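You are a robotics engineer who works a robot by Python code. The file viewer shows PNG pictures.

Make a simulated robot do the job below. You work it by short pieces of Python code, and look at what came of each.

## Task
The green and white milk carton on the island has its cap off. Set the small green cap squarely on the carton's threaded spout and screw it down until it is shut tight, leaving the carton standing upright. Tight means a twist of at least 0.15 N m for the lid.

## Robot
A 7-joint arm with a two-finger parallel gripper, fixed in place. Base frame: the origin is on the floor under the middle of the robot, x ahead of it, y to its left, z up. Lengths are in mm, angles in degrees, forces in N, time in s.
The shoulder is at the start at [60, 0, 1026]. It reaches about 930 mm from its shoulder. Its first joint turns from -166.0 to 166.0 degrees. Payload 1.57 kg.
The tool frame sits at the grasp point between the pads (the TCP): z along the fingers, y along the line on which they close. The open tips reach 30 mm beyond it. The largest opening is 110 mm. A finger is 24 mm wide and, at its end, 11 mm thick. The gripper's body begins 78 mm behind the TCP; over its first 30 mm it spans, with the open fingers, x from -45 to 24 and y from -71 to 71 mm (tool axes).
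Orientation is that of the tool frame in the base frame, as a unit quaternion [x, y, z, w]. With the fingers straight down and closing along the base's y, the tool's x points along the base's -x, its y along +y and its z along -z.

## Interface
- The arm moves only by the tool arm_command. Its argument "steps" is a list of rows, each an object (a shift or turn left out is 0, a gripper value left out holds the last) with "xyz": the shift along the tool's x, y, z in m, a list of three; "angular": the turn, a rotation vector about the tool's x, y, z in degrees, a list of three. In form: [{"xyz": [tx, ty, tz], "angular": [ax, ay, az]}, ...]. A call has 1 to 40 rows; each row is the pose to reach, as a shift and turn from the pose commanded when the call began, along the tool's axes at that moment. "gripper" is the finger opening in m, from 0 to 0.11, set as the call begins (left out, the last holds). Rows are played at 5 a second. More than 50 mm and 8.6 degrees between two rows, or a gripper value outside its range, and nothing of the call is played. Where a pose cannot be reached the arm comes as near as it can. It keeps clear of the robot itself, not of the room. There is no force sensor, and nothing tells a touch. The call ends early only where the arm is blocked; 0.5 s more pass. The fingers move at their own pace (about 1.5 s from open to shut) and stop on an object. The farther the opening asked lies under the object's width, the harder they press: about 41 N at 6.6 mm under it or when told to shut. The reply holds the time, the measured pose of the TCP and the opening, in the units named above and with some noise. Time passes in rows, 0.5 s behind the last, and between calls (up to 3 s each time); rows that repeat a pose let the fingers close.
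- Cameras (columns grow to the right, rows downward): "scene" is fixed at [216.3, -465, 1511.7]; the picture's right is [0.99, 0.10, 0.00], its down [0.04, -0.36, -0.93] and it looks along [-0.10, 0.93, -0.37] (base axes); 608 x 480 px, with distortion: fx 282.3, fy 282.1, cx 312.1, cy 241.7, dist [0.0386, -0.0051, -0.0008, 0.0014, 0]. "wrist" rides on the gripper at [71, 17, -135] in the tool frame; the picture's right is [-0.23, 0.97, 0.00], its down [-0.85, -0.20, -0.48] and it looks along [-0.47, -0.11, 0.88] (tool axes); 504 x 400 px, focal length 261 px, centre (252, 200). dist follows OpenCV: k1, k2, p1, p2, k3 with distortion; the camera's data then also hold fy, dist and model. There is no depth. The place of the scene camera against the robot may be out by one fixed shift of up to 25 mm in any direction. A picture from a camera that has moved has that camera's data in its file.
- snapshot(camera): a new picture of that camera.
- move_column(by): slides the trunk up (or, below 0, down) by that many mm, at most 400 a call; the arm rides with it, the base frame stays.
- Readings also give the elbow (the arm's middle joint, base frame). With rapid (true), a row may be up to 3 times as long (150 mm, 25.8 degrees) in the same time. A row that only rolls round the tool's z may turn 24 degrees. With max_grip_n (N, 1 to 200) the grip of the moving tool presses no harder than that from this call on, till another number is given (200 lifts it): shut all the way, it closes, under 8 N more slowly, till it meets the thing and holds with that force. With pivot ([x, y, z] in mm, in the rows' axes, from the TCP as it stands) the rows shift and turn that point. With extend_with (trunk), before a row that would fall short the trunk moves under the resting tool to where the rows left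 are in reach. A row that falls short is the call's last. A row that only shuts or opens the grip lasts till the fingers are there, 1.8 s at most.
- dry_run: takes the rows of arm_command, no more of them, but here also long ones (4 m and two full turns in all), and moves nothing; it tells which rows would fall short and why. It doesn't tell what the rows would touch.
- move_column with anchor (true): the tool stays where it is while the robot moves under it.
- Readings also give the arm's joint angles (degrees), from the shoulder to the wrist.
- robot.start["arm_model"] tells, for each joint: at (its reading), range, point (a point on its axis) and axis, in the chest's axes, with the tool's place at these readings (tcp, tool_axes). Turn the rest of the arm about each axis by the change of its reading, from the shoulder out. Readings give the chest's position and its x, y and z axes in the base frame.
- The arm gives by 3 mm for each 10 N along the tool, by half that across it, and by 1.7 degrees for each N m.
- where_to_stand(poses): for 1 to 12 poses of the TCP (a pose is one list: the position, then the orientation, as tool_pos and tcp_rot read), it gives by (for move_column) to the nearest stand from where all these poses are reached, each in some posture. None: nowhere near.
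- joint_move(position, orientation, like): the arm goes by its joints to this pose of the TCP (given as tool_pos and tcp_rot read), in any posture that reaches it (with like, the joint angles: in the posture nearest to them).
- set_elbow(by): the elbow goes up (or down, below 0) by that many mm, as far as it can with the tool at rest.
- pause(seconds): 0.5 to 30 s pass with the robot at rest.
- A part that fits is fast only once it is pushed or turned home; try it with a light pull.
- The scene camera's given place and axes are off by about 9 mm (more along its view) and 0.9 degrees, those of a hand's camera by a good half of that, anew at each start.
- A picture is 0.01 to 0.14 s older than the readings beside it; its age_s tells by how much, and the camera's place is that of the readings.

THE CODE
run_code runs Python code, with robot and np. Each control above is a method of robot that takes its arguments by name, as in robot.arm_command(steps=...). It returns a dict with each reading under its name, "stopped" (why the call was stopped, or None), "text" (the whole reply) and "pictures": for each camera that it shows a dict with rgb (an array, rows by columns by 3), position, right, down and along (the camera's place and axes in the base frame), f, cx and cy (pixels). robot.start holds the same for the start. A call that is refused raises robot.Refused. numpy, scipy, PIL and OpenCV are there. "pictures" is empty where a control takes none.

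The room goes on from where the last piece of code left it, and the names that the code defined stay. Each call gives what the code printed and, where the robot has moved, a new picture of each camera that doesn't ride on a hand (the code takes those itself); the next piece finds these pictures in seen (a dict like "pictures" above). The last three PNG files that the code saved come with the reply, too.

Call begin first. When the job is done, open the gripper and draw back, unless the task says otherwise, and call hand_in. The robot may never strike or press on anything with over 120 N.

Request:
begin()

```text
The code runs in /workdir/runs/start0.
clock: 0.0
tool_pos: [472.3, 97.7, 1257.9]
tcp_rot: [0.001, 1.0, 0.0, 0.0]
opening: 110.2
joint angles: [-13.3, 11.9, -2.5, 58.4, -0.1, 112.2, 13.5]
elbow: [154.1, 22.2, 1328.5]
trunk travel left (down, up): [-433.0, 157.0]
chest position: [-1.6, 1.3, 1026.3]
chest axes: [[1.0, 0.0, 0.0], [0.0, 1.0, -0.0001], [0.0, 0.0001, 1.0]]
at 0 s; pictures: scene
```

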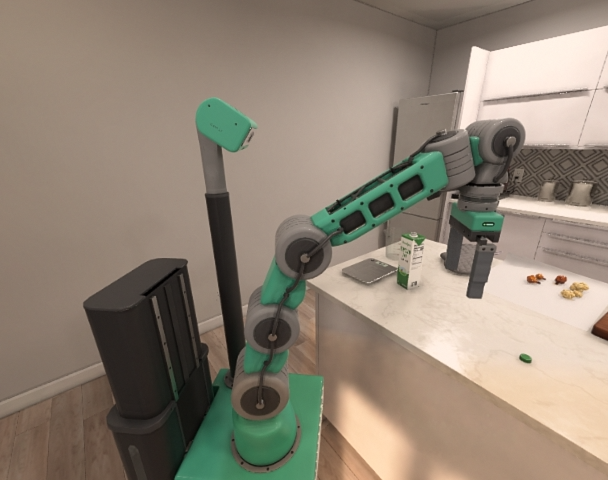

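```python
from PIL import Image
import cv2
s=robot.start
for k,v in s.items():
    if k!='pictures': print(k,v)
print({k:{a:b for a,b in v.items() if a!='rgb'} for k,v in s['pictures'].items()})
r=robot.snapshot(camera='wrist')
print(r['text'])
p=r['pictures']['wrist']
print({a:b for a,b in p.items() if a!='rgb'})
Image.fromarray(p['rgb']).resize((1008,800),Image.LANCZOS).save('w.png')
sc=s['pictures']['scene']['rgb']
Image.fromarray(sc[180:420,300:608]).resize((1232,960),Image.LANCZOS).save('s.png')
```

```text
stopped None
text clock: 0.0
tool_pos: [472.3, 97.7, 1257.9]
tcp_rot: [0.001, 1.0, 0.0, 0.0]
opening: 110.2
joint angles: [-13.3, 11.9, -2.5, 58.4, -0.1, 112.2, 13.5]
elbow: [154.1, 22.2, 1328.5]
trunk travel left (down, up): [-433.0, 157.0]
chest position: [-1.6, 1.3, 1026.3]
chest axes: [[1.0, 0.0, 0.0], [0.0, 1.0, -0.0001], [0.0, 0.0001, 1.0]]
clock 0.0
tool_pos [472.3, 97.7, 1257.9]
tcp_rot [0.001, 1.0, 0.0, 0.0]
opening 110.2
joint angles [-13.3, 11.9, -2.5, 58.4, -0.1, 112.2, 13.5]
elbow [154.1, 22.2, 1328.5]
trunk travel left (down, up) [-433.0, 157.0]
chest position [-1.6, 1.3, 1026.3]
chest axes [[1.0, 0.0, 0.0], [0.0, 1.0, -0.0001], [0.0, 0.0001, 1.0]]
arm_model {'at': [-13.35, 11.91, -2.52, 58.43, -0.12, 112.17, 13.46], 'range': [[-164.0, 164.0], [-84.0, 118.0], [-26.0, 95.0], [2.0, 147.0], [-84.0, 84.0], [-115.0, 115.0], [-172.0, 172.0]], 'point': [[60.0, -0.1, -164.0], [60.0, -0.1, 0.1], [91.4, 7.4, 153.1], [151.9, 21.7, 301.4], [402.2, 81.1, 446.2], [471.8, 97.8, 475.4], [471.8, 97.7, 405.4]], 'axis': [[0.0, 0.0001, -1.0], [-0.2308, 0.973, 0.0001], [-0.2308, 0.973, 0.0001], [-0.2308, 0.973, 0.0001], [0.3671, 0.0872, -0.9261], [-0.2328, 0.9725, -0.0007], [0.0002, -0.0007, -1.0]], 'slides': [False, False, False, False, False, False, False], 'tcp': [471.8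, 97.6, 232.4], 'tool_axes': [[-1.0, -0.0001, -0.0002], [-0.0001, 1.0, -0.0007], [0.0002, -0.0007, -1.0]]}
{'scene': {'position': array([ 216.3, -465. , 1511.7]), 'right': array([0.9945, 0.1047, 0.    ]), 'down': array([ 0.0382, -0.3632, -0.9309]), 'along': array([-0.0974,  0.9258, -0.3652]), 'f': 282.3, 'cx': 312.1, 'cy': 241.7, 'fy': 282.1, 'dist': array([ 0.0386, -0.0051, -0.0008,  0.0014,  0.    ]), 'model': 'radial', 'age_s': 0.044}, 'wrist': {'position': array([ 400.6,  116.2, 1393. ]), 'right': array([ 0.2263,  0.9741, -0.0014]), 'down': array([ 0.8551, -0.198 ,  0.4792]), 'along': array([ 0.4665, -0.1096, -0.8777]), 'f': 260.6, 'cx': 252.0, 'cy': 200.0, 'age_s': 0.045}}
taken
{'position': array([ 400.6,  116.2, 1393. ]), 'right': array([ 0.2263,  0.9741, -0.0014]), 'down': array([ 0.8551, -0.198 ,  0.4792]), 'along': array([ 0.4665, -0.1096, -0.8777]), 'f': 260.6, 'cx': 252.0, 'cy': 200.0, 'age_s': 0.045}
at 0 s; pictures: w.png, s.png
```

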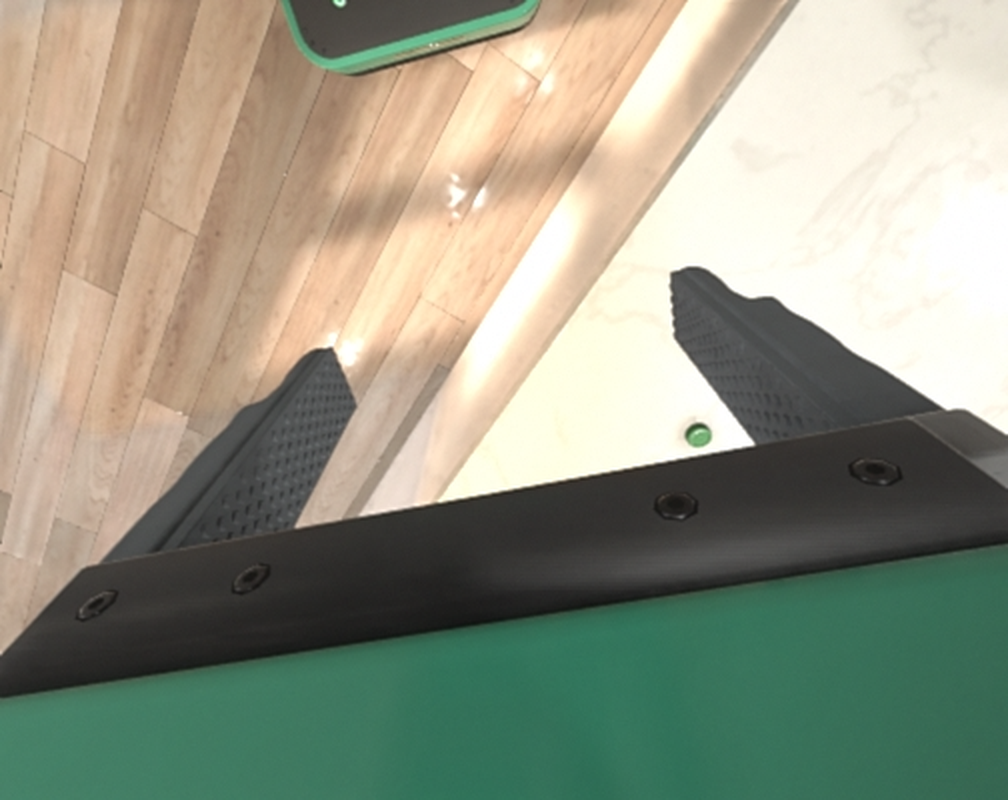

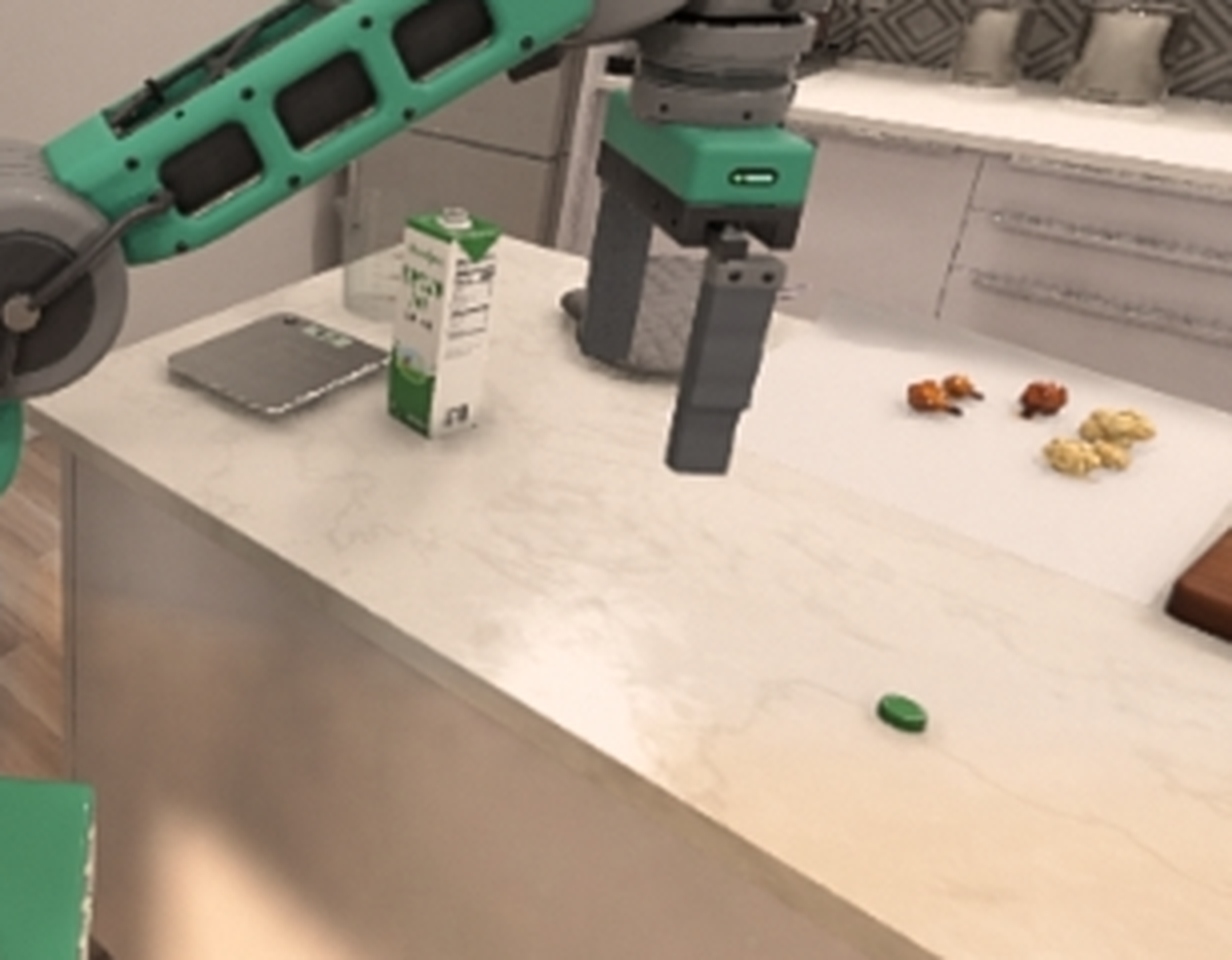

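```python
from scipy.spatial.transform import Rotation as Rot
def ray(p,u,v):
    if 'dist' in p and p.get('dist') is not None:
        K=np.array([[p['f'],0,p['cx']],[0,p.get('fy',p['f']),p['cy']],[0,0,1]])
        x,y=cv2.undistortPoints(np.array([[[u,v]]],float),K,np.array(p['dist'],float))[0,0]
    else:
        x=(u-p['cx'])/p['f'];y=(v-p['cy'])/p['f']
    d=np.array(p['along'])+x*np.array(p['right'])+y*np.array(p['down'])
    return np.array(p['position'],float),d/np.linalg.norm(d)
def proj(p,X):
    X=np.atleast_2d(X)-p['position']
    c=np.stack([X@p['right'],X@p['down'],X@p['along']],1)
    K=np.array([[p['f'],0,p['cx']],[0,p.get('fy',p['f']),p['cy']],[0,0,1]])
    d=np.array(p['dist'],float) if p.get('dist') is not None else np.zeros(5)
    return cv2.projectPoints(c,np.zeros(3),np.zeros(3),K,d)[0][:,0]
def tri(rays):
    A=np.zeros((3,3));b=np.zeros(3)
    for o,d in rays:
        M=np.eye(3)-np.outer(d,d);A+=M;b+=M@o
    X=np.linalg.solve(A,b)
    return X,[np.linalg.norm(np.cross(X-o,d)) for o,d in rays]
def onz(p,u,v,z):
    o,d=ray(p,u,v);return o+d*(z-o[2])/d[2]
S0=s['pictures']['scene'];W0=p
X,e=tri([ray(S0,300+902/4-.5,180+710/4-.5),ray(W0,698/2-.5,434/2-.5)]);print(X,e)
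for z in (X[2]-10,):
    for n,(u,v) in dict(c1=(390,415),c2=(432,437),c3=(480,425),edge1=(30,402),edge2=(940,958),glass=(375,315),scale=(275,415),board=(1170,610)).items():
        print(n,onz(S0,300+u/4-.5,180+v/4-.5,z))
```

```text
[760.67253706 257.56646621 890.57305752] [np.float64(1.566941520314897), np.float64(1.566941520314917)]
c1 [475.05139158 671.94433595 880.57305752]
c2 [511.21975112 628.93644201 880.57305752]
c3 [567.96729493 660.60110477 880.57305752]
edge1 [ 74.80635773 657.97854866 880.57305752]
edge2 [678.6508989   66.0296599  880.57305752]
glass [501.23846544 940.41824642 880.57305752]
scale [348.83022332 657.95596502 880.57305752]
board [1051.51144059  416.99690194  880.57305752]
at 0 s; pictures: none, as the robot has not moved
```

```python
R0=Rot.from_quat([0,1,0,0])
def ori(az,tilt=0,roll=0):
    return Rot.from_euler('z',az,degrees=True)*Rot.from_euler('y',-tilt,degrees=True)*R0*Rot.from_euler('z',roll,degrees=True)
last=dict(s)
cmdP=np.array(s['tool_pos'],float);cmdR=Rot.from_quat(s['tcp_rot'])
def upd(r,sync=False):
    global last,cmdP,cmdR
    last=r
    if sync: cmdP=np.array(r['tool_pos'],float);cmdR=Rot.from_quat(r['tcp_rot'])
def show(r=None):
    r=r or last
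    print('t',r['clock'],'pos',r['tool_pos'],'q',r['tcp_rot'],'open',r['opening'],'j',r['joint angles'],'stopped',r['stopped'])
def rowsfor(poses):
    out=[]
    for P,R in poses:
        out.append(dict(xyz=[float(a) for a in cmdR.inv().apply(np.array(P)-cmdP)/1000],angular=[float(a) for a in (cmdR.inv()*R).as_rotvec(degrees=True)]))
    return out
def interp(P0,Ra,P1,Rb,ds=40,da=7.5):
    rv=(Ra.inv()*Rb).as_rotvec()
    n=int(max(1,np.ceil(np.linalg.norm(np.array(P1)-P0)/ds),np.ceil(np.degrees(np.linalg.norm(rv))/da)))
    return [(P0+(np.array(P1)-P0)*i/n,Ra*Rot.from_rotvec(rv*i/n)) for i in range(1,n+1)]
def play(poses,**kw):
    global cmdP,cmdR
    while poses:
        ch,poses=poses[:40],poses[40:]
        r=robot.arm_command(steps=rowsfor(ch),**kw)
        cmdP=np.array(ch[-1][0],float);cmdR=ch[-1][1]
        upd(r)
        if r['stopped']:
            print('STOPPED',r['text']);upd(r,True);return r
    return r
def goto(P=None,R=None,ds=40,da=7.5,hold=0,**kw):
    P=cmdP if P is None else np.array(P,float);R=cmdR if R is None else R
    r=play(interp(cmdP,cmdR,P,R,ds,da)+[(P,R)]*hold,**kw)
    return r
def dry(P,R):
    r=robot.dry_run(steps=rowsfor([(P,R)]));print(r['text'])
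pics={}
def snap(name,cam='wrist',scale=2,save=True):
    r=robot.snapshot(camera=cam);p=r['pictures'][cam];p['tool_pos']=last['tool_pos'];p['tcp_rot']=last['tcp_rot'];pics[name]=p
    h,w=p['rgb'].shape[:2]
    if save: Image.fromarray(p['rgb']).resize((w*scale,h*scale),Image.LANCZOS).save(name+'.png')
    return p
def crop(p,u0,v0,u1,v1,sc,fn):
    Image.fromarray(p['rgb'][v0:v1,u0:u1]).resize(((u1-u0)*sc,(v1-v0)*sc),Image.BICUBIC).save(fn)
for P,R in [([520,665,1090],ori(55)),([500,630,1100],ori(55)),([761,258,900],ori(20)),([761,258,900],ori(20,15)),([520,665,1000],ori(55,70)),([560,350,1100],ori(35))]:
    try: print(P,robot.where_to_stand(poses=[list(P)+list(R.as_quat())])['text'])
    except Exception as ex: print(P,ex)
dry([400,450,1270],ori(53,20))
```

```text
[520, 665, 1090] by: None
[500, 630, 1100] by: None
[761, 258, 900] by: None
[761, 258, 900] by: None
[520, 665, 1000] by: 0.0
[560, 350, 1100] by: 100.0
every row is in reach
at 0 s; pictures: scene
```

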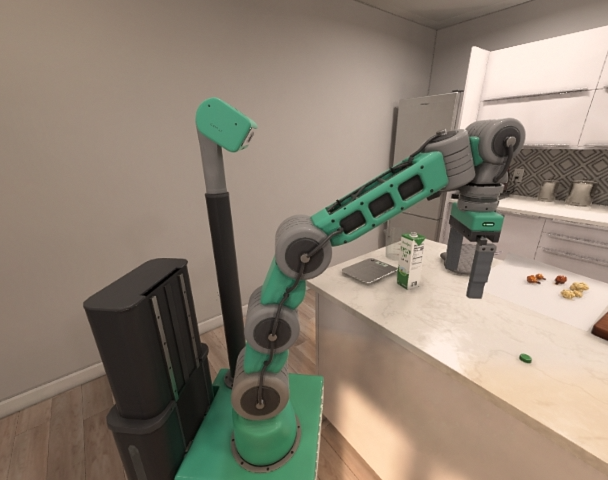

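```python
r=goto([400,450,1270],ori(53,20),hold=2);show()
p=snap('a1')
```

```text
t 2.8 pos [397.5, 451.3, 1270.3] q [-0.44, 0.881, 0.079, 0.153] open 110.2 j [-53.2, 29.1, -5.5, 38.2, 0.4, 98.4, -0.2] stopped None
at 3 s; pictures: scene, a1.png
```

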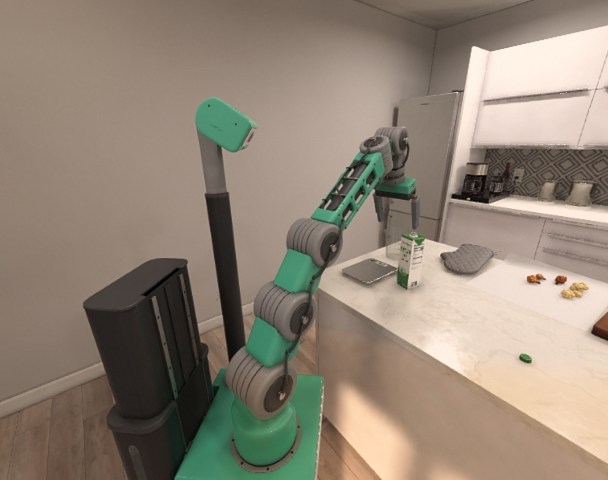

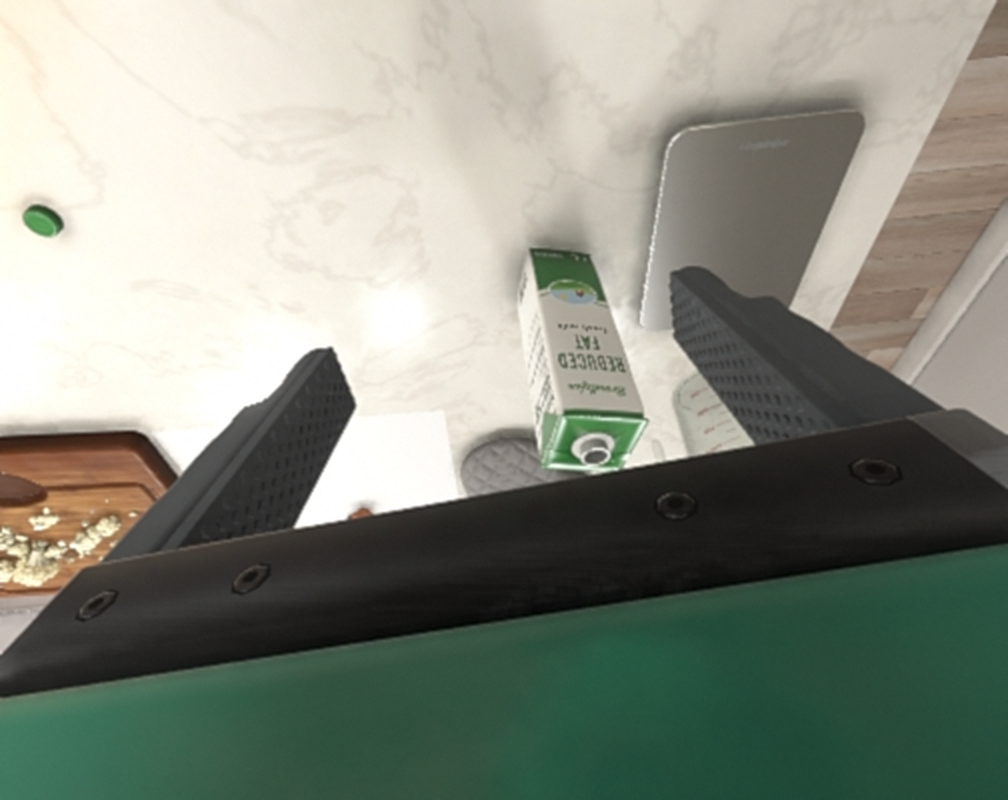

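```python
A1=pics['a1']
print('cap',tri([ray(A1,43/2-.5,220/2-.5),ray(W0,698/2-.5,434/2-.5)]))
print('cap',tri([ray(A1,43/2-.5,220/2-.5),ray(S0,300+902/4-.5,180+710/4-.5)]))
print('spout',tri([ray(A1,596/2-.5,456/2-.5),ray(S0,300+455/4-.5,180+212/4-.5)]))
print('c2',tri([ray(A1,530/2-.5,249/2-.5),ray(S0,300+432/4-.5,180+437/4-.5)]))
print('c1',tri([ray(A1,590/2-.5,253/2-.5),ray(S0,300+390/4-.5,180+415/4-.5)]))
crop(A1,240,110,350,250,7,'c.png')
r=goto([440,520,1200],ori(53,35),hold=2);show()
p=snap('a2')
```

```text
cap (array([730.08140302, 246.28919358, 927.31596869]), [np.float64(2.119388239139552), np.float64(2.1193882391394374)])
cap (array([748.1988696 , 239.88948863, 905.8257445 ]), [np.float64(0.8243091187880065), np.float64(0.8243091187880053)])
spout (array([ 517.03793205,  672.077133  , 1123.24875302]), [np.float64(3.7032702151978794), np.float64(3.7032702151980965)])
c2 (array([506.56112543, 619.89087393, 885.11987299]), [np.float64(2.3125955656843473), np.float64(2.312595565684188)])
c1 (array([473.95565814, 681.34860349, 874.69972916]), [np.float64(3.285603472040053), np.float64(3.2856034720400036)])
t 3.8 pos [438.1, 519.5, 1201.0] q [-0.426, 0.854, 0.132, 0.268] open 110.2 j [-54.7, 17.8, 6.7, 55.9, 2.7, 64.9, -1.2] stopped None
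at 4 s; pictures: scene, c.png, a2.png
```

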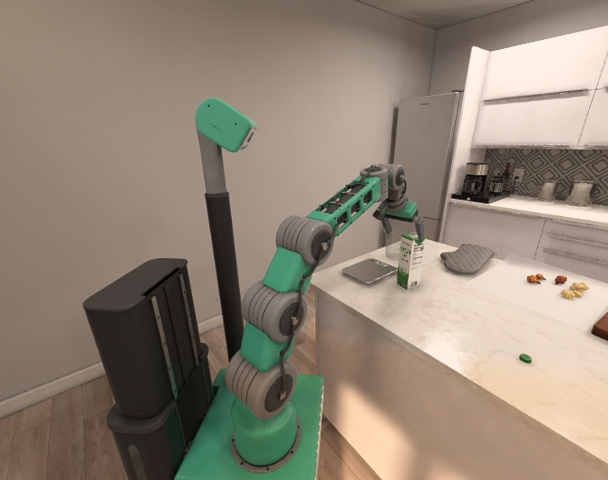

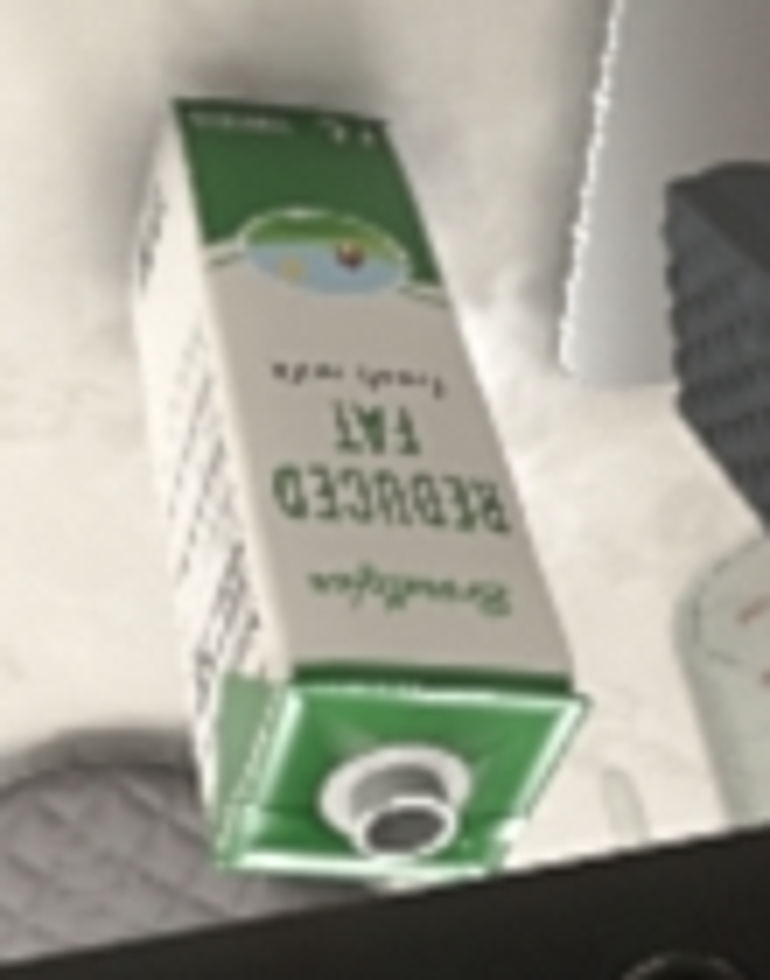

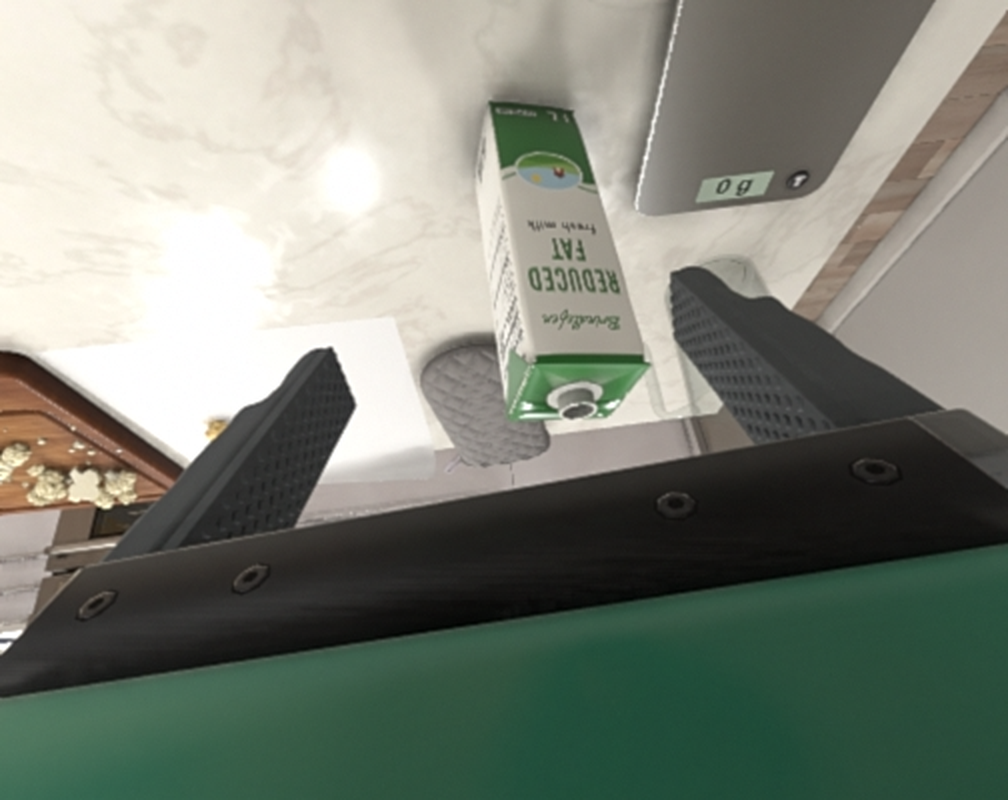

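```python
views={'a3':([500,400,1230],ori(45,25,30)),'a4':([560,330,1150],ori(35,20,-30)),'a5':([600,250,1080],ori(25,10,0)),'a6':([560,380,1100],ori(38,25,60))}
for k,(P,R) in views.items():
    r=goto(P,R,hold=3);show()
    snap(k,scale=1)
im=np.vstack([np.hstack([pics['a3']['rgb'],pics['a4']['rgb']]),np.hstack([pics['a5']['rgb'],pics['a6']['rgb']])])
Image.fromarray(im).resize((1512,1200),Image.LANCZOS).save('m.png')
import os
for k in views: os.remove(k+'.png')
```

```text
t 5.7 pos [498.7, 399.6, 1230.8] q [-0.127, 0.968, 0.131, 0.172] open 110.2 j [-38.4, 25.0, -4.5, 51.3, -22.2, 82.9, 46.0] stopped None
t 7.9 pos [558.8, 328.9, 1149.9] q [-0.53, 0.83, 0.008, 0.172] open 110.2 j [-32.4, 17.2, 10.8, 54.8, -4.6, 77.3, -28.1] stopped None
t 9.7 pos [597.6, 247.4, 1079.5] q [-0.216, 0.973, 0.019, 0.084] open 110.2 j [-24.8, 23.0, 12.4, 53.5, -0.4, 81.3, 0.1] stopped None
t 11.8 pos [558.9, 381.3, 1098.5] q [0.187, 0.958, 0.163, 0.142] open 110.2 j [-37.1, 16.2, 13.6, 61.7, -0.7, 63.6, 59.8] stopped None
at 12 s; pictures: scene, m.png
```

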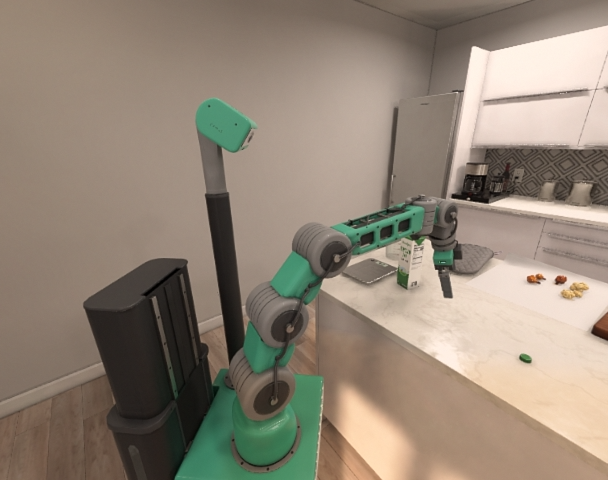

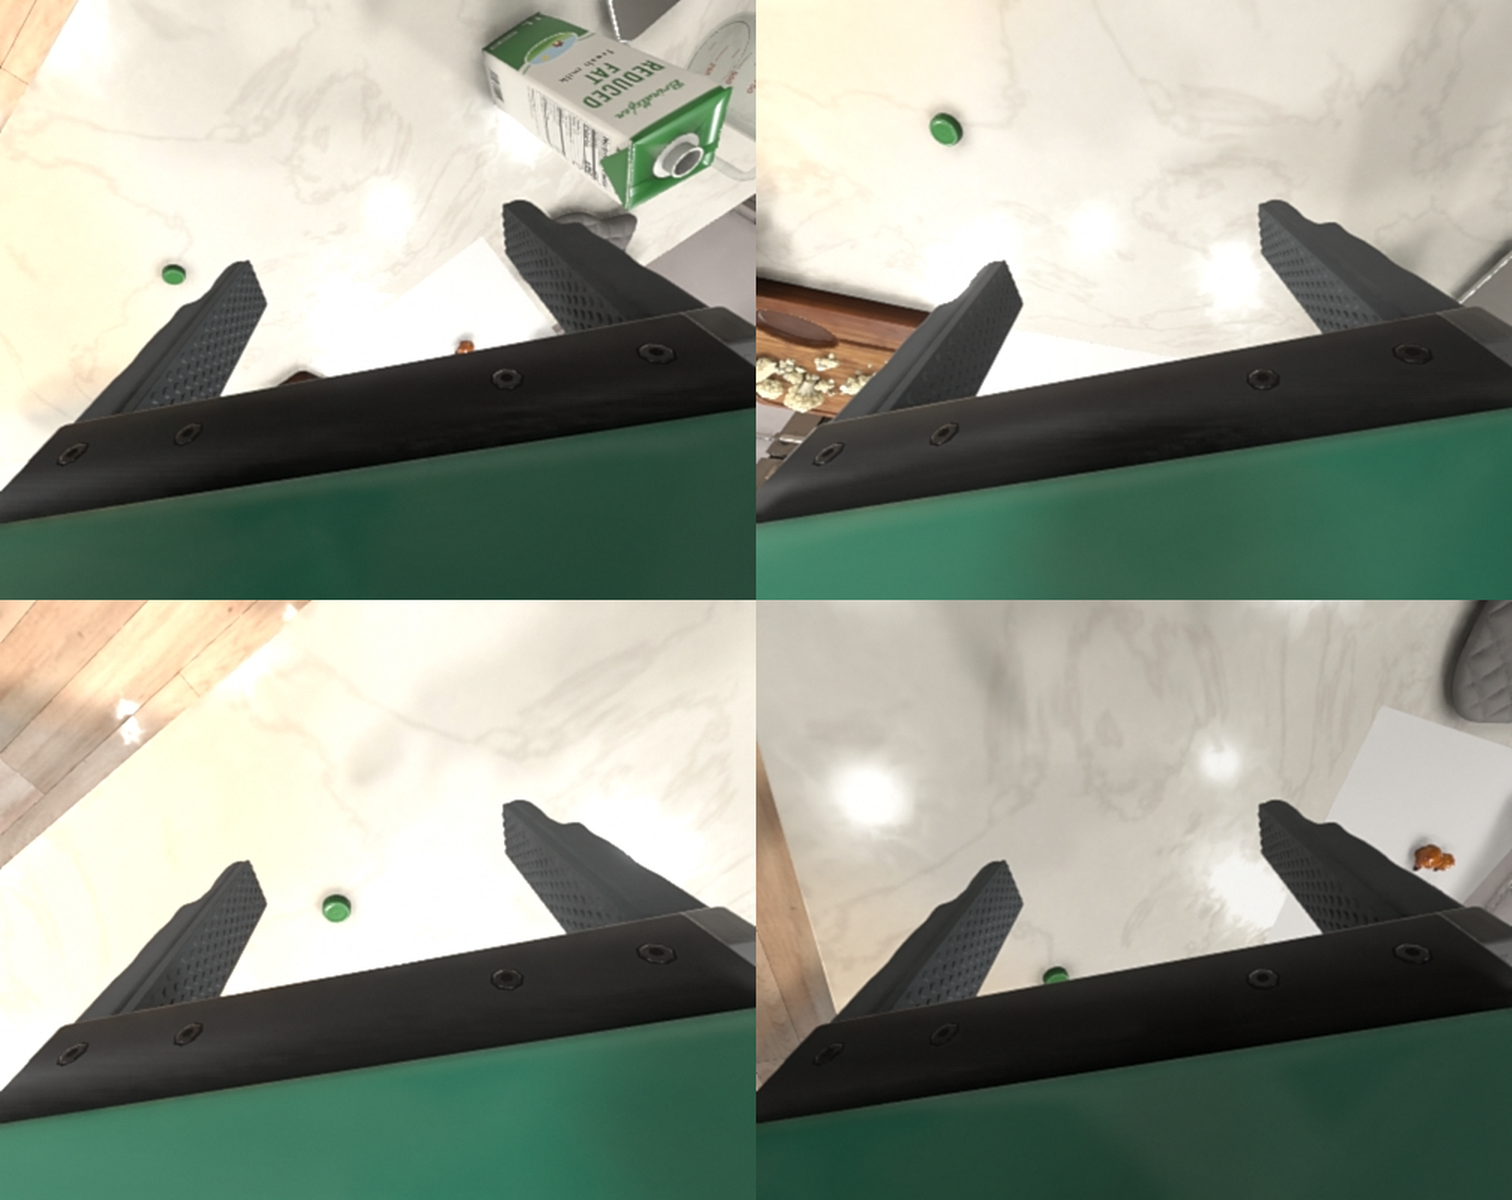

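```python
def capblob(p,guess=None,rad=40):
    im=p['rgb'].astype(float)
    g=(im[...,1]-np.maximum(im[...,0],im[...,2]))
    m=(g>15).astype(np.uint8)
    n,lab,st,ce=cv2.connectedComponentsWithStats(m)
    uv=proj(p,guess)[0]
    best=None
    for i in range(1,n):
        d=np.linalg.norm(ce[i]-uv)
        if d<rad and st[i,4]>30 and (best is None or st[i,4]>st[best,4]): best=i
    if best is None: return None
    mm=(lab==best).astype(np.uint8)
    c=max(cv2.findContours(mm,cv2.RETR_EXTERNAL,cv2.CHAIN_APPROX_NONE)[0],key=len)
    f=np.zeros_like(mm);cv2.fillPoly(f,[cv2.convexHull(c)],1)
    ys,xs=np.nonzero(f);return xs.mean(),ys.mean(),len(xs)
pics['w0']=W0;W0['tool_pos']=s['tool_pos'];W0['tcp_rot']=s['tcp_rot']
G=np.array([735,243,920.])
rs=[]
for k in ['w0','a1','a3','a4','a5']:
    b=capblob(pics[k],G);print(k,b);rs.append(ray(pics[k],b[0],b[1]))
print(tri(rs))
views={'b1':([650,280,1030],ori(25,20,50)),'b2':([680,240,1000],ori(20,25,0)),'b3':([690,170,1020],ori(15,22,-60)),'b4':([690,180,1040],ori(15,25,-110)),'b5':([690,220,1030],ori(18,25,-150))}
for k,(P,R) in views.items():
    r=goto(P,R,hold=3);show()
    snap(k,save=False)
    print(k,capblob(pics[k],G))
def montage(keys,fn='m.png',cols=2,sc=1.5):
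    ims=[pics[k]['rgb'] for k in keys]
    while len(ims)%cols: ims.append(np.zeros_like(ims[0]))
    im=np.vstack([np.hstack(ims[i:i+cols]) for i in range(0,len(ims),cols)])
    Image.fromarray(im).resize((int(im.shape[1]*sc),int(im.shape[0]*sc)),Image.LANCZOS).save(fn)
montage(list(views),cols=3,sc=1)
```

```text
w0 (np.float64(349.0), np.float64(218.0), 119)
a1 (np.float64(20.325892857142858), np.float64(110.54017857142857), 224)
a3 (np.float64(115.34355828220859), np.float64(183.25153374233128), 163)
a4 (np.float64(125.62162162162163), np.float64(86.23123123123123), 333)
a5 (np.float64(223.80505415162455), np.float64(205.98194945848377), 277)
(array([734.69104411, 245.4778189 , 924.47849845]), [np.float64(4.254053098411511), np.float64(1.6830453387062827), np.float64(3.661475930452324), np.float64(4.075100338747569), np.float64(0.3243136681936163)])
t 13.3 pos [649.8, 283.2, 1027.4] q [0.21, 0.962, 0.107, 0.137] open 110.2 j [-25.6, 26.3, 14.0, 56.3, 0.0, 63.5, 50.3] stopped None
b1 (np.float64(244.5955334987593), np.float64(203.37220843672458), 403)
t 15.4 pos [679.9, 239.6, 999.4] q [-0.172, 0.961, 0.037, 0.212] open 110.2 j [-21.5, 23.4, 17.5, 61.3, 1.1, 52.9, 0.3] stopped None
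b2 (np.float64(241.73838209982787), np.float64(167.44578313253012), 581)
t 17.7 pos [690.2, 171.1, 1020.0] q [-0.598, 0.779, -0.074, 0.175] open 110.2 j [-15.3, 24.0, 15.4, 59.4, 0.4, 59.4, -60.1] stopped None
b3 (np.float64(270.67640449438204), np.float64(194.14831460674156), 445)
t 19.8 pos [690.6, 180.5, 1039.6] q [0.867, -0.45, 0.157, -0.148] open 110.2 j [-16.1, 21.7, 15.3, 60.6, 0.5, 57.6, -109.5] stopped None
b4 (np.float64(236.14077669902912), np.float64(175.17961165048544), 412)
t 21.7 pos [689.1, 221.2, 1029.8] q [0.971, -0.101, 0.198, -0.088] open 110.2 j [-19.7, 24.4, 14.9, 58.8, 1.3, 56.9, -149.7] stopped None
b5 (np.float64(239.7427597955707), np.float64(136.01703577512777), 587)
at 22 s; pictures: scene, m.png
```

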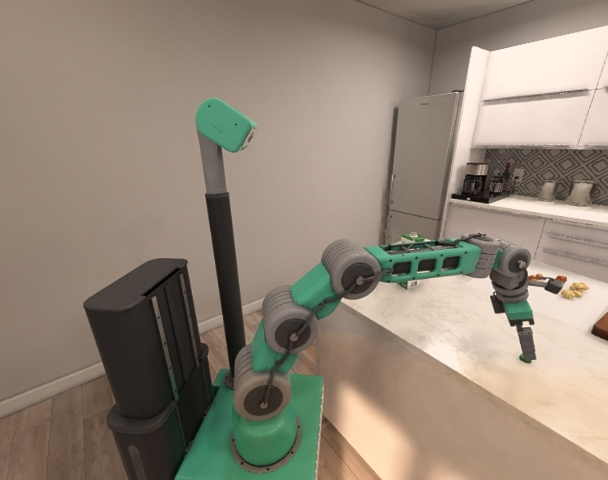

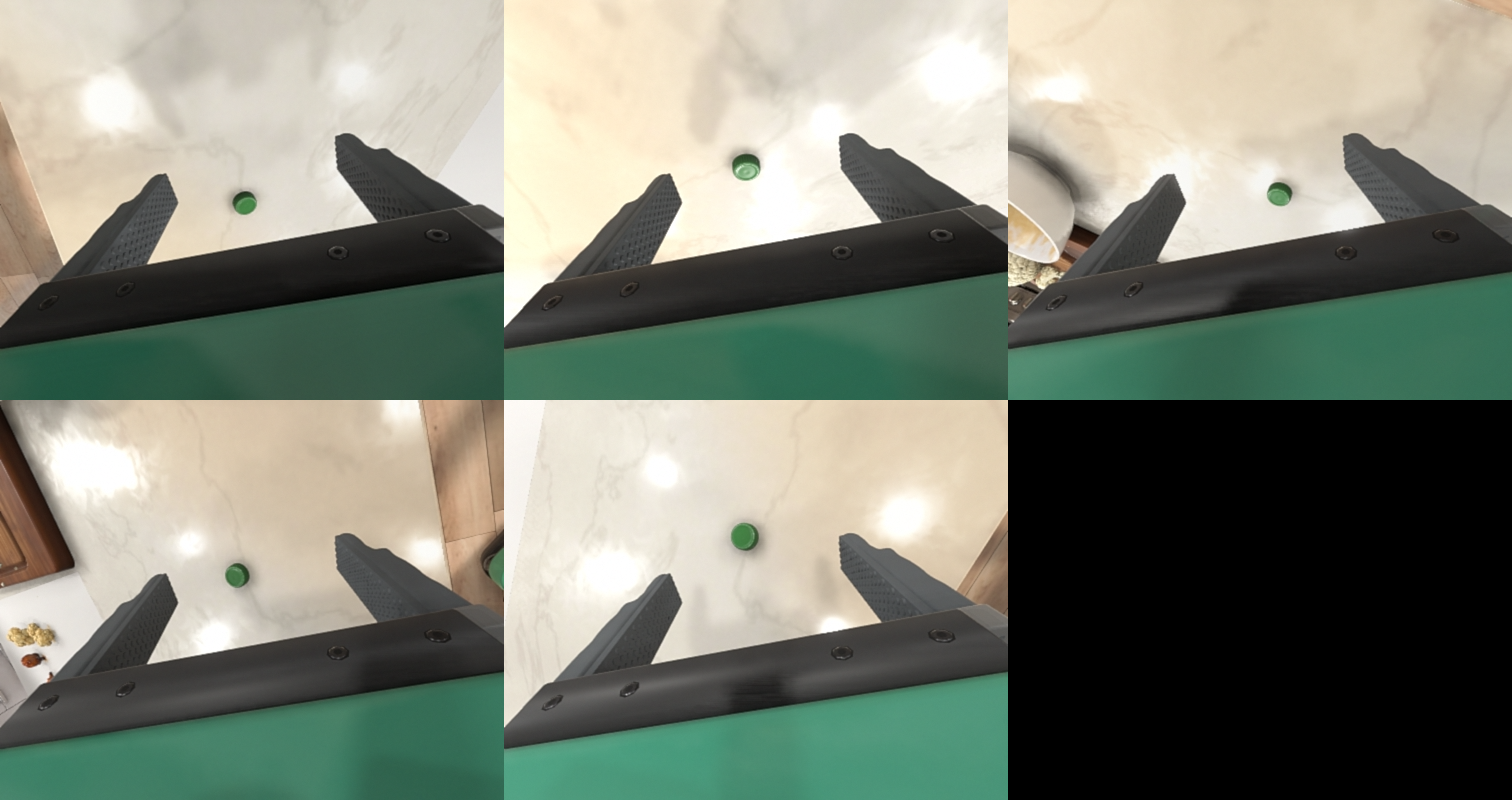

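```python
from scipy.optimize import least_squares
def corr(p,h):
    M=np.stack([p['right'],p['down'],p['along']],1);U,_,Vt=np.linalg.svd(M);M=U@Vt
    q=dict(p);q['position']=np.array(p['position'])+M@h[:3]
    M2=M@Rot.from_rotvec(np.radians(h[3:6])).as_matrix()
    q['right'],q['down'],q['along']=M2.T
    return q
obs=[]
for k in ['w0','a1','a3','a4','a5','b1','b2','b3','b4','b5']:
    b=capblob(pics[k],G);obs.append((k,'cap',b[0],b[1]))
def bundle(obs,init,verbose=True):
    names=sorted(set(o[1] for o in obs))
    def res(x):
        h=x[:6];out=[]
        for k,n,u,v in obs:
            i=names.index(n);out+=list((proj(corr(pics[k],h),x[6+3*i:9+3*i])[0]-[u,v])/0.6)
        return np.array(out+list(h[:3]/4)+list(h[3:]/0.5))
    x0=np.concatenate([np.zeros(6)]+[init[n] for n in names])
    so=least_squares(res,x0);sd=np.sqrt(np.diag(np.linalg.inv(so.jac.T@so.jac)))
    pts={n:so.x[6+3*i:9+3*i] for i,n in enumerate(names)}
    if verbose:
        print('h',so.x[:6].round(2),sd[:6].round(2))
        for i,n in enumerate(names):print(n,pts[n].round(1),sd[6+3*i:9+3*i].round(1))
        print([(o[0],o[1],(so.fun[2*i:2*i+2]*.6).round(1).tolist()) for i,o in enumerate(obs)])
    return so.x[:6],pts
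H,pts=bundle(obs,{'cap':G})
crop(pics['a3'],310,0,504,150,6,'c1.png')
crop(pics['a2'],225,40,345,220,6,'c2.png')
crop(pics['b2'],212,137,272,197,12,'c3.png')
```

```text
h [ 1.59  2.46  8.94  0.04 -0.08 -0.18] [0.7  2.06 1.98 0.19 0.12 0.11]
cap [744.5 248.8 915.2] [1.3 0.5 3.1]
[('w0', 'cap', [-0.1, -0.4]), ('a1', 'cap', [-0.1, -0.1]), ('a3', 'cap', [-0.3, 0.1]), ('a4', 'cap', [0.6, 0.5]), ('a5', 'cap', [0.3, -0.2]), ('b1', 'cap', [-0.5, -0.0]), ('b2', 'cap', [-0.1, 0.4]), ('b3', 'cap', [0.3, 0.3]), ('b4', 'cap', [-0.3, -0.3]), ('b5', 'cap', [0.2, -0.2])]
at 22 s; pictures: c1.png, c2.png, c3.png
```

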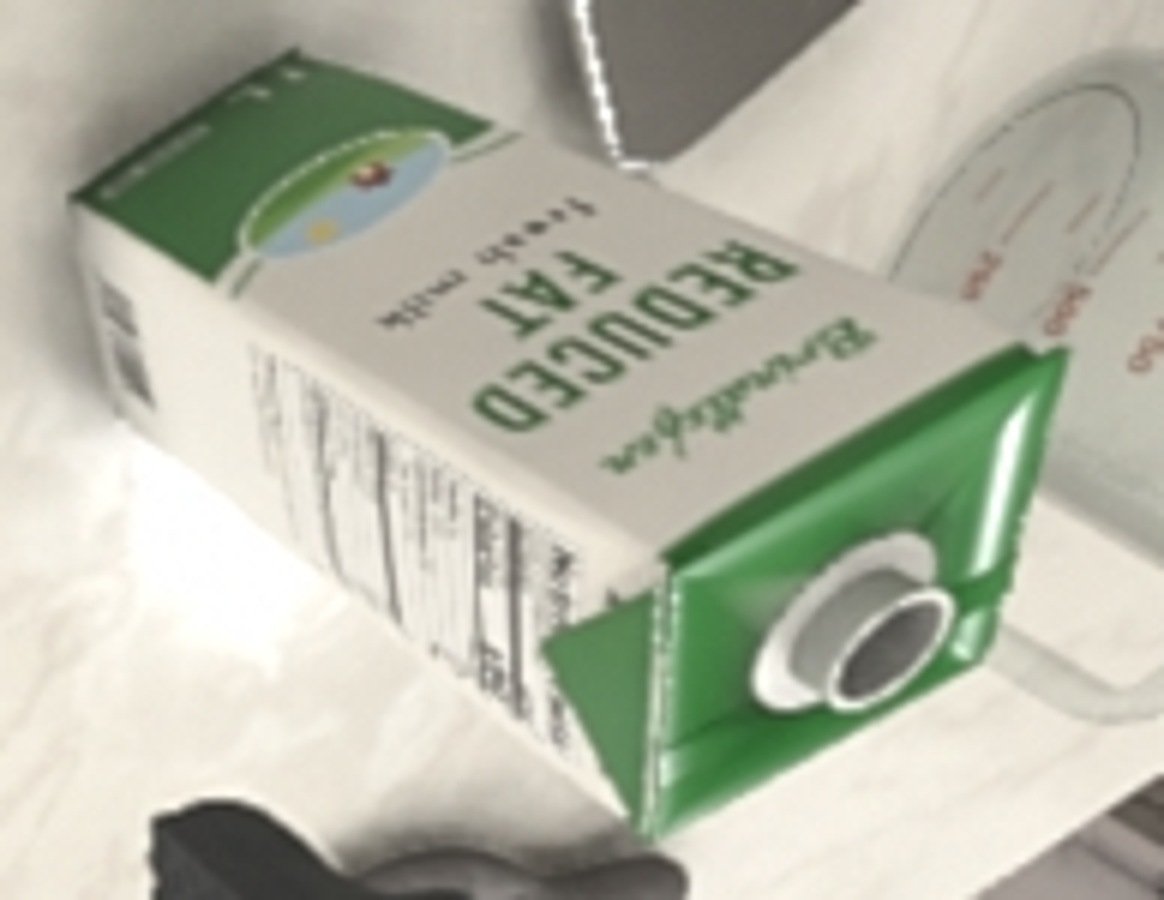

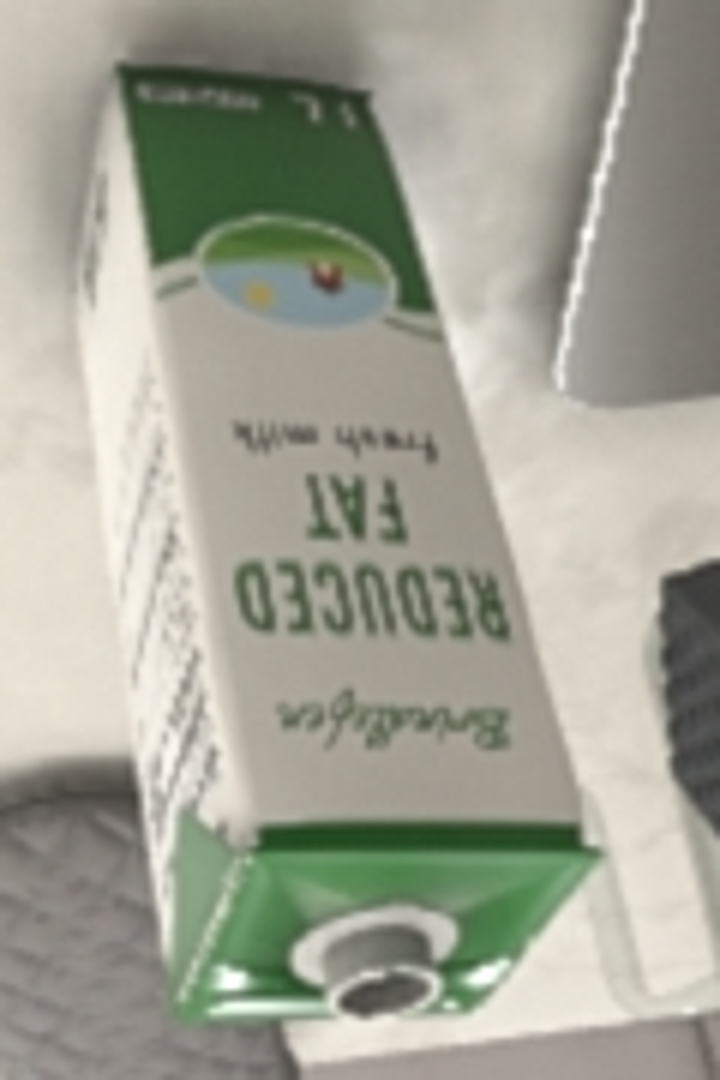

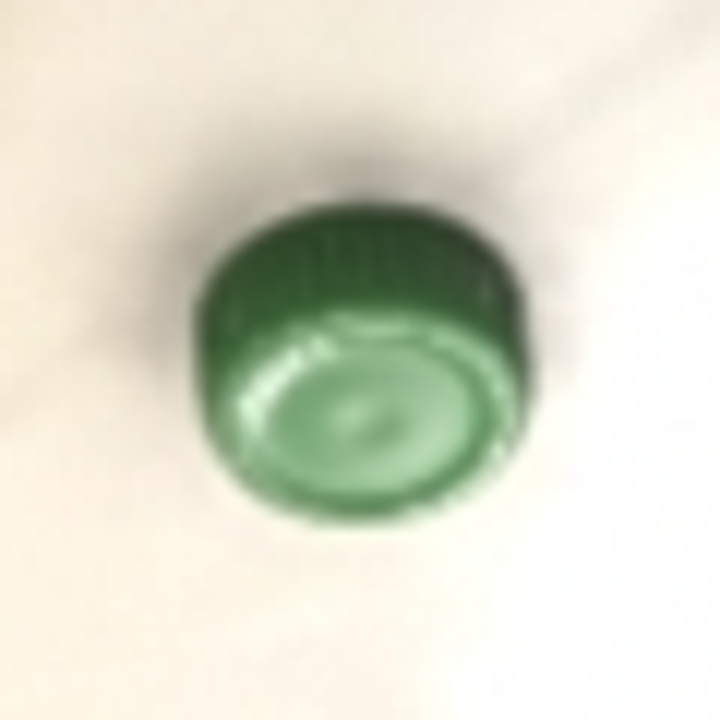

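```python
def cp(k,u0,v0,sc,d): return [(k,n,u0+u/sc-.5,v0+v/sc-.5) for n,(u,v) in d.items()]
obs2=obs+cp('a3',310,0,6,dict(bl=(70,197),br=(296,50),tl=(668,563),tr=(1070,348),tbl=(645,838),sp=(892,649),sun=(320,232),house=(372,176)))\
 +cp('a2',225,40,6,dict(bl=(117,65),br=(371,92),tl=(255,850),tr=(602,852),tbl=(176,1018),sp=(385,993),sun=(258,294),house=(325,275)))\
 +cp('a1',240,110,7,dict(bl=(174,100),br=(386,122),tl=(291,686),tr=(591,696),tbl=(215,868),sp=(406,827),sun=(291,269),house=(349,257)))
init={n:np.array([500,640,1000.]) for n in set(o[1] for o in obs2)};init['cap']=G
H,pts=bundle(obs2,init)
```

```text
h [ 2.01  2.27  8.98 -0.03 -0.17 -0.15] [0.57 1.89 1.34 0.18 0.1  0.1 ]
bl [497.7 608.2 914.5] [2.5 3.8 6.6]
br [465.8 663.6 911.8] [2.1 4.8 6.8]
cap [744.3 248.6 915.7] [1.2 0.5 2.7]
house [474.9 637.9 988. ] [1.9 3.7 4.8]
sp [ 506.3  649.8 1145.5] [1.6 2.6 2.2]
sun [484.3 625.1 993.7] [2.  3.4 4.7]
tbl [ 552.   639.6 1132.6] [2.1 2.7 2.3]
tl [ 495.4  606.  1133.3] [1.4 2.1 2.2]
tr [ 462.7  662.4 1133.6] [1.2 2.8 2.3]
[('w0', 'cap', [0.2, -0.7]), ('a1', 'cap', [-0.0, -0.1]), ('a3', 'cap', [-0.2, 0.0]), ('a4', 'cap', [0.5, 0.4]), ('a5', 'cap', [0.4, -0.3]), ('b1', 'cap', [-0.5, 0.0]), ('b2', 'cap', [-0.3, 0.5]), ('b3', 'cap', [0.3, 0.3]), ('b4', 'cap', [-0.3, -0.4]), ('b5', 'cap', [0.2, -0.3]), ('a3', 'bl', [0.1, 0.0]), ('a3', 'br', [-0.0, -0.1]), ('a3', 'tl', [0.5, 0.6]), ('a3', 'tr', [-0.5, -0.4]), ('a3', 'tbl', [0.3, 0.4]), ('a3', 'sp', [-0.4, -0.3]), ('a3', 'sun', [-0.0, -0.1]), ('a3', 'house', [-0.1, -0.1]), ('a2', 'bl', [-0.0, -0.3]), ('a2', 'br', [-0.0, -0.2]), ('a2', 'tl', [0.0, -0.1]), ('a2', 'tr', [0.4, 0.2]), ('a2', 'tbl', [-0.1, -0.1]), ('a2', 'sp', [0.4, 0.4]), ('a2', 'sun', [-0.0, -0.1]), ('a2', 'house', [0.2, 0.0]), ('a1', 'bl', [-0.1, 0.3]),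 ('a1', 'br', [0.0, 0.4]), ('a1', 'tl', [-0.2, -0.9]), ('a1', 'tr', [-0.2, 0.7]), ('a1', 'tbl', [0.1, -0.4]), ('a1', 'sp', [-0.1, 0.2]), ('a1', 'sun', [-0.0, 0.3]), ('a1', 'house', [-0.1, 0.2])]
at 22 s; pictures: none, as the robot has not moved
```

```python
r=goto([560,330,1150],ori(35,20,0),hold=0);show()
C0=np.array([507,650.5]);azc=30.3
Rg=ori(azc,68);u30=np.array([np.cos(np.radians(azc)),np.sin(np.radians(azc)),0])
Pg=np.array([*C0,1062.]);Ppre=Pg-140*u30+[0,0,30]
print(robot.dry_run(steps=rowsfor([(Ppre,Rg),(Pg,Rg),(Pg+[0,0,25],Rg),(np.array([480,380,1087.]),Rg),(np.array([480,380,1062.]),Rg),(np.array([480,380,1062.])-120*u30+[0,0,50],Rg)]))['text'])
for P in ([480,380,1165],[500,400,1165],[480,380,1210],[500,400,1210]):
    print(P,robot.where_to_stand(poses=[list(P)+list(ori(42,0,a).as_quat()) for a in (-150,0,150)])['text'])
```

```text
t 25.8 pos [558.7, 330.9, 1150.3] q [-0.295, 0.94, 0.052, 0.164] open 110.2 j [-32.7, 17.5, 10.1, 55.1, -3.5, 77.3, 1.4] stopped None
every row is in reach
[480, 380, 1165] by: 100.0
[500, 400, 1165] by: None
[480, 380, 1210] by: None
[500, 400, 1210] by: None
at 26 s; pictures: scene
```

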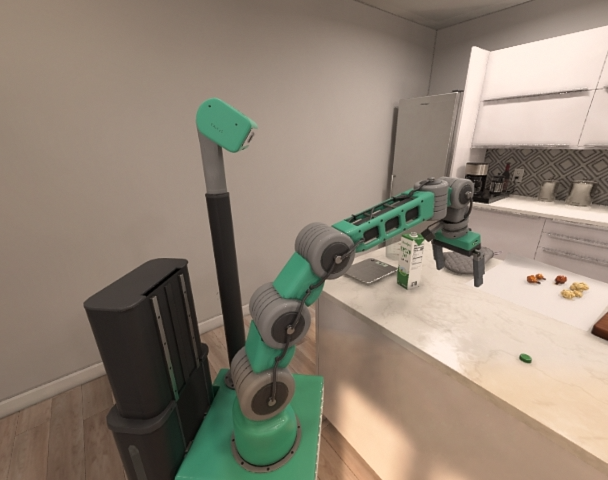

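```python
for k,uv in [('a5',(0,176)),('a5',(206,0)),('a3',(0,90)),('a3',(48,0)),('w0',(219,250)),('w0',(399,0))]:
    X=onz(corr(pics[k],H),*uv,910);print(k,X.round(0),(X[0]-60)*.707+X[1]*.707)
r=goto([420,500,1150],ori(35,50));
r=goto(Ppre,Rg,hold=3);show()
p=snap('g1')
```

```text
a5 [752. -32. 910.] 466.12491353779717
a5 [524. 200. 910.] 469.55208407713747
a3 [567. 159. 910.] 470.7399825674591
a3 [469. 254. 910.] 469.2494090208499
w0 [772. -49. 910.] 468.89393346313665
w0 [383. 341. 910.] 469.22121868006343
t 29.0 pos [387.0, 580.2, 1092.7] q [-0.218, 0.8, 0.147, 0.54] open 110.2 j [-80.8, 8.4, 28.5, 75.6, 46.0, 6.9, 17.3] stopped None
at 29 s; pictures: scene, g1.png
```

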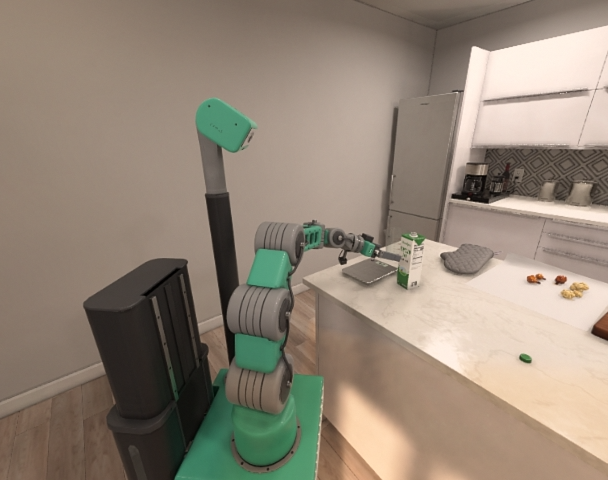

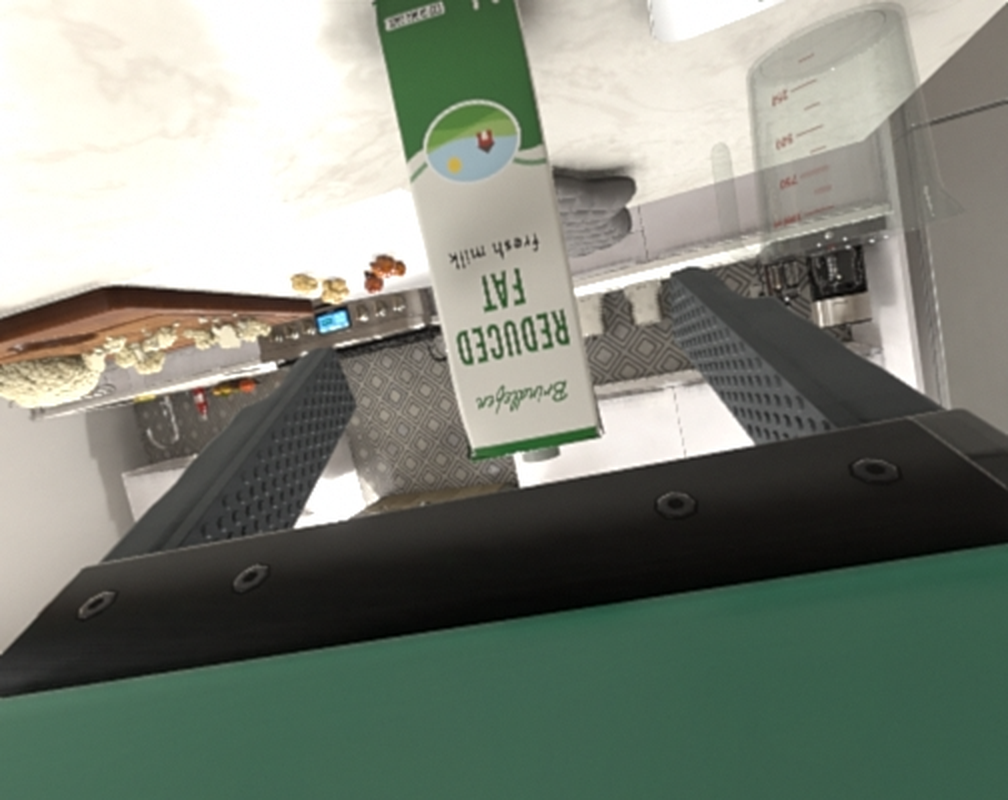

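```python
q=corr(pics['g1'],H)
for n in pts: print(n,(proj(q,pts[n])[0]+.5)*2)
crop(pics['g1'],170,0,320,240,5,'c1.png')
```

```text
bl [371.88794538   0.54965324]
br [506.38130281 -45.47458691]
cap [-282.42374194  235.26789782]
house [482.99490872 140.17825006]
sp [541.35826948 456.74930133]
sun [453.1422534  162.63900371]
tbl [487.78668294 433.53335167]
tl [471.51316069 459.63067578]
tr [601.85452459 435.33737778]
at 29 s; pictures: c1.png
```

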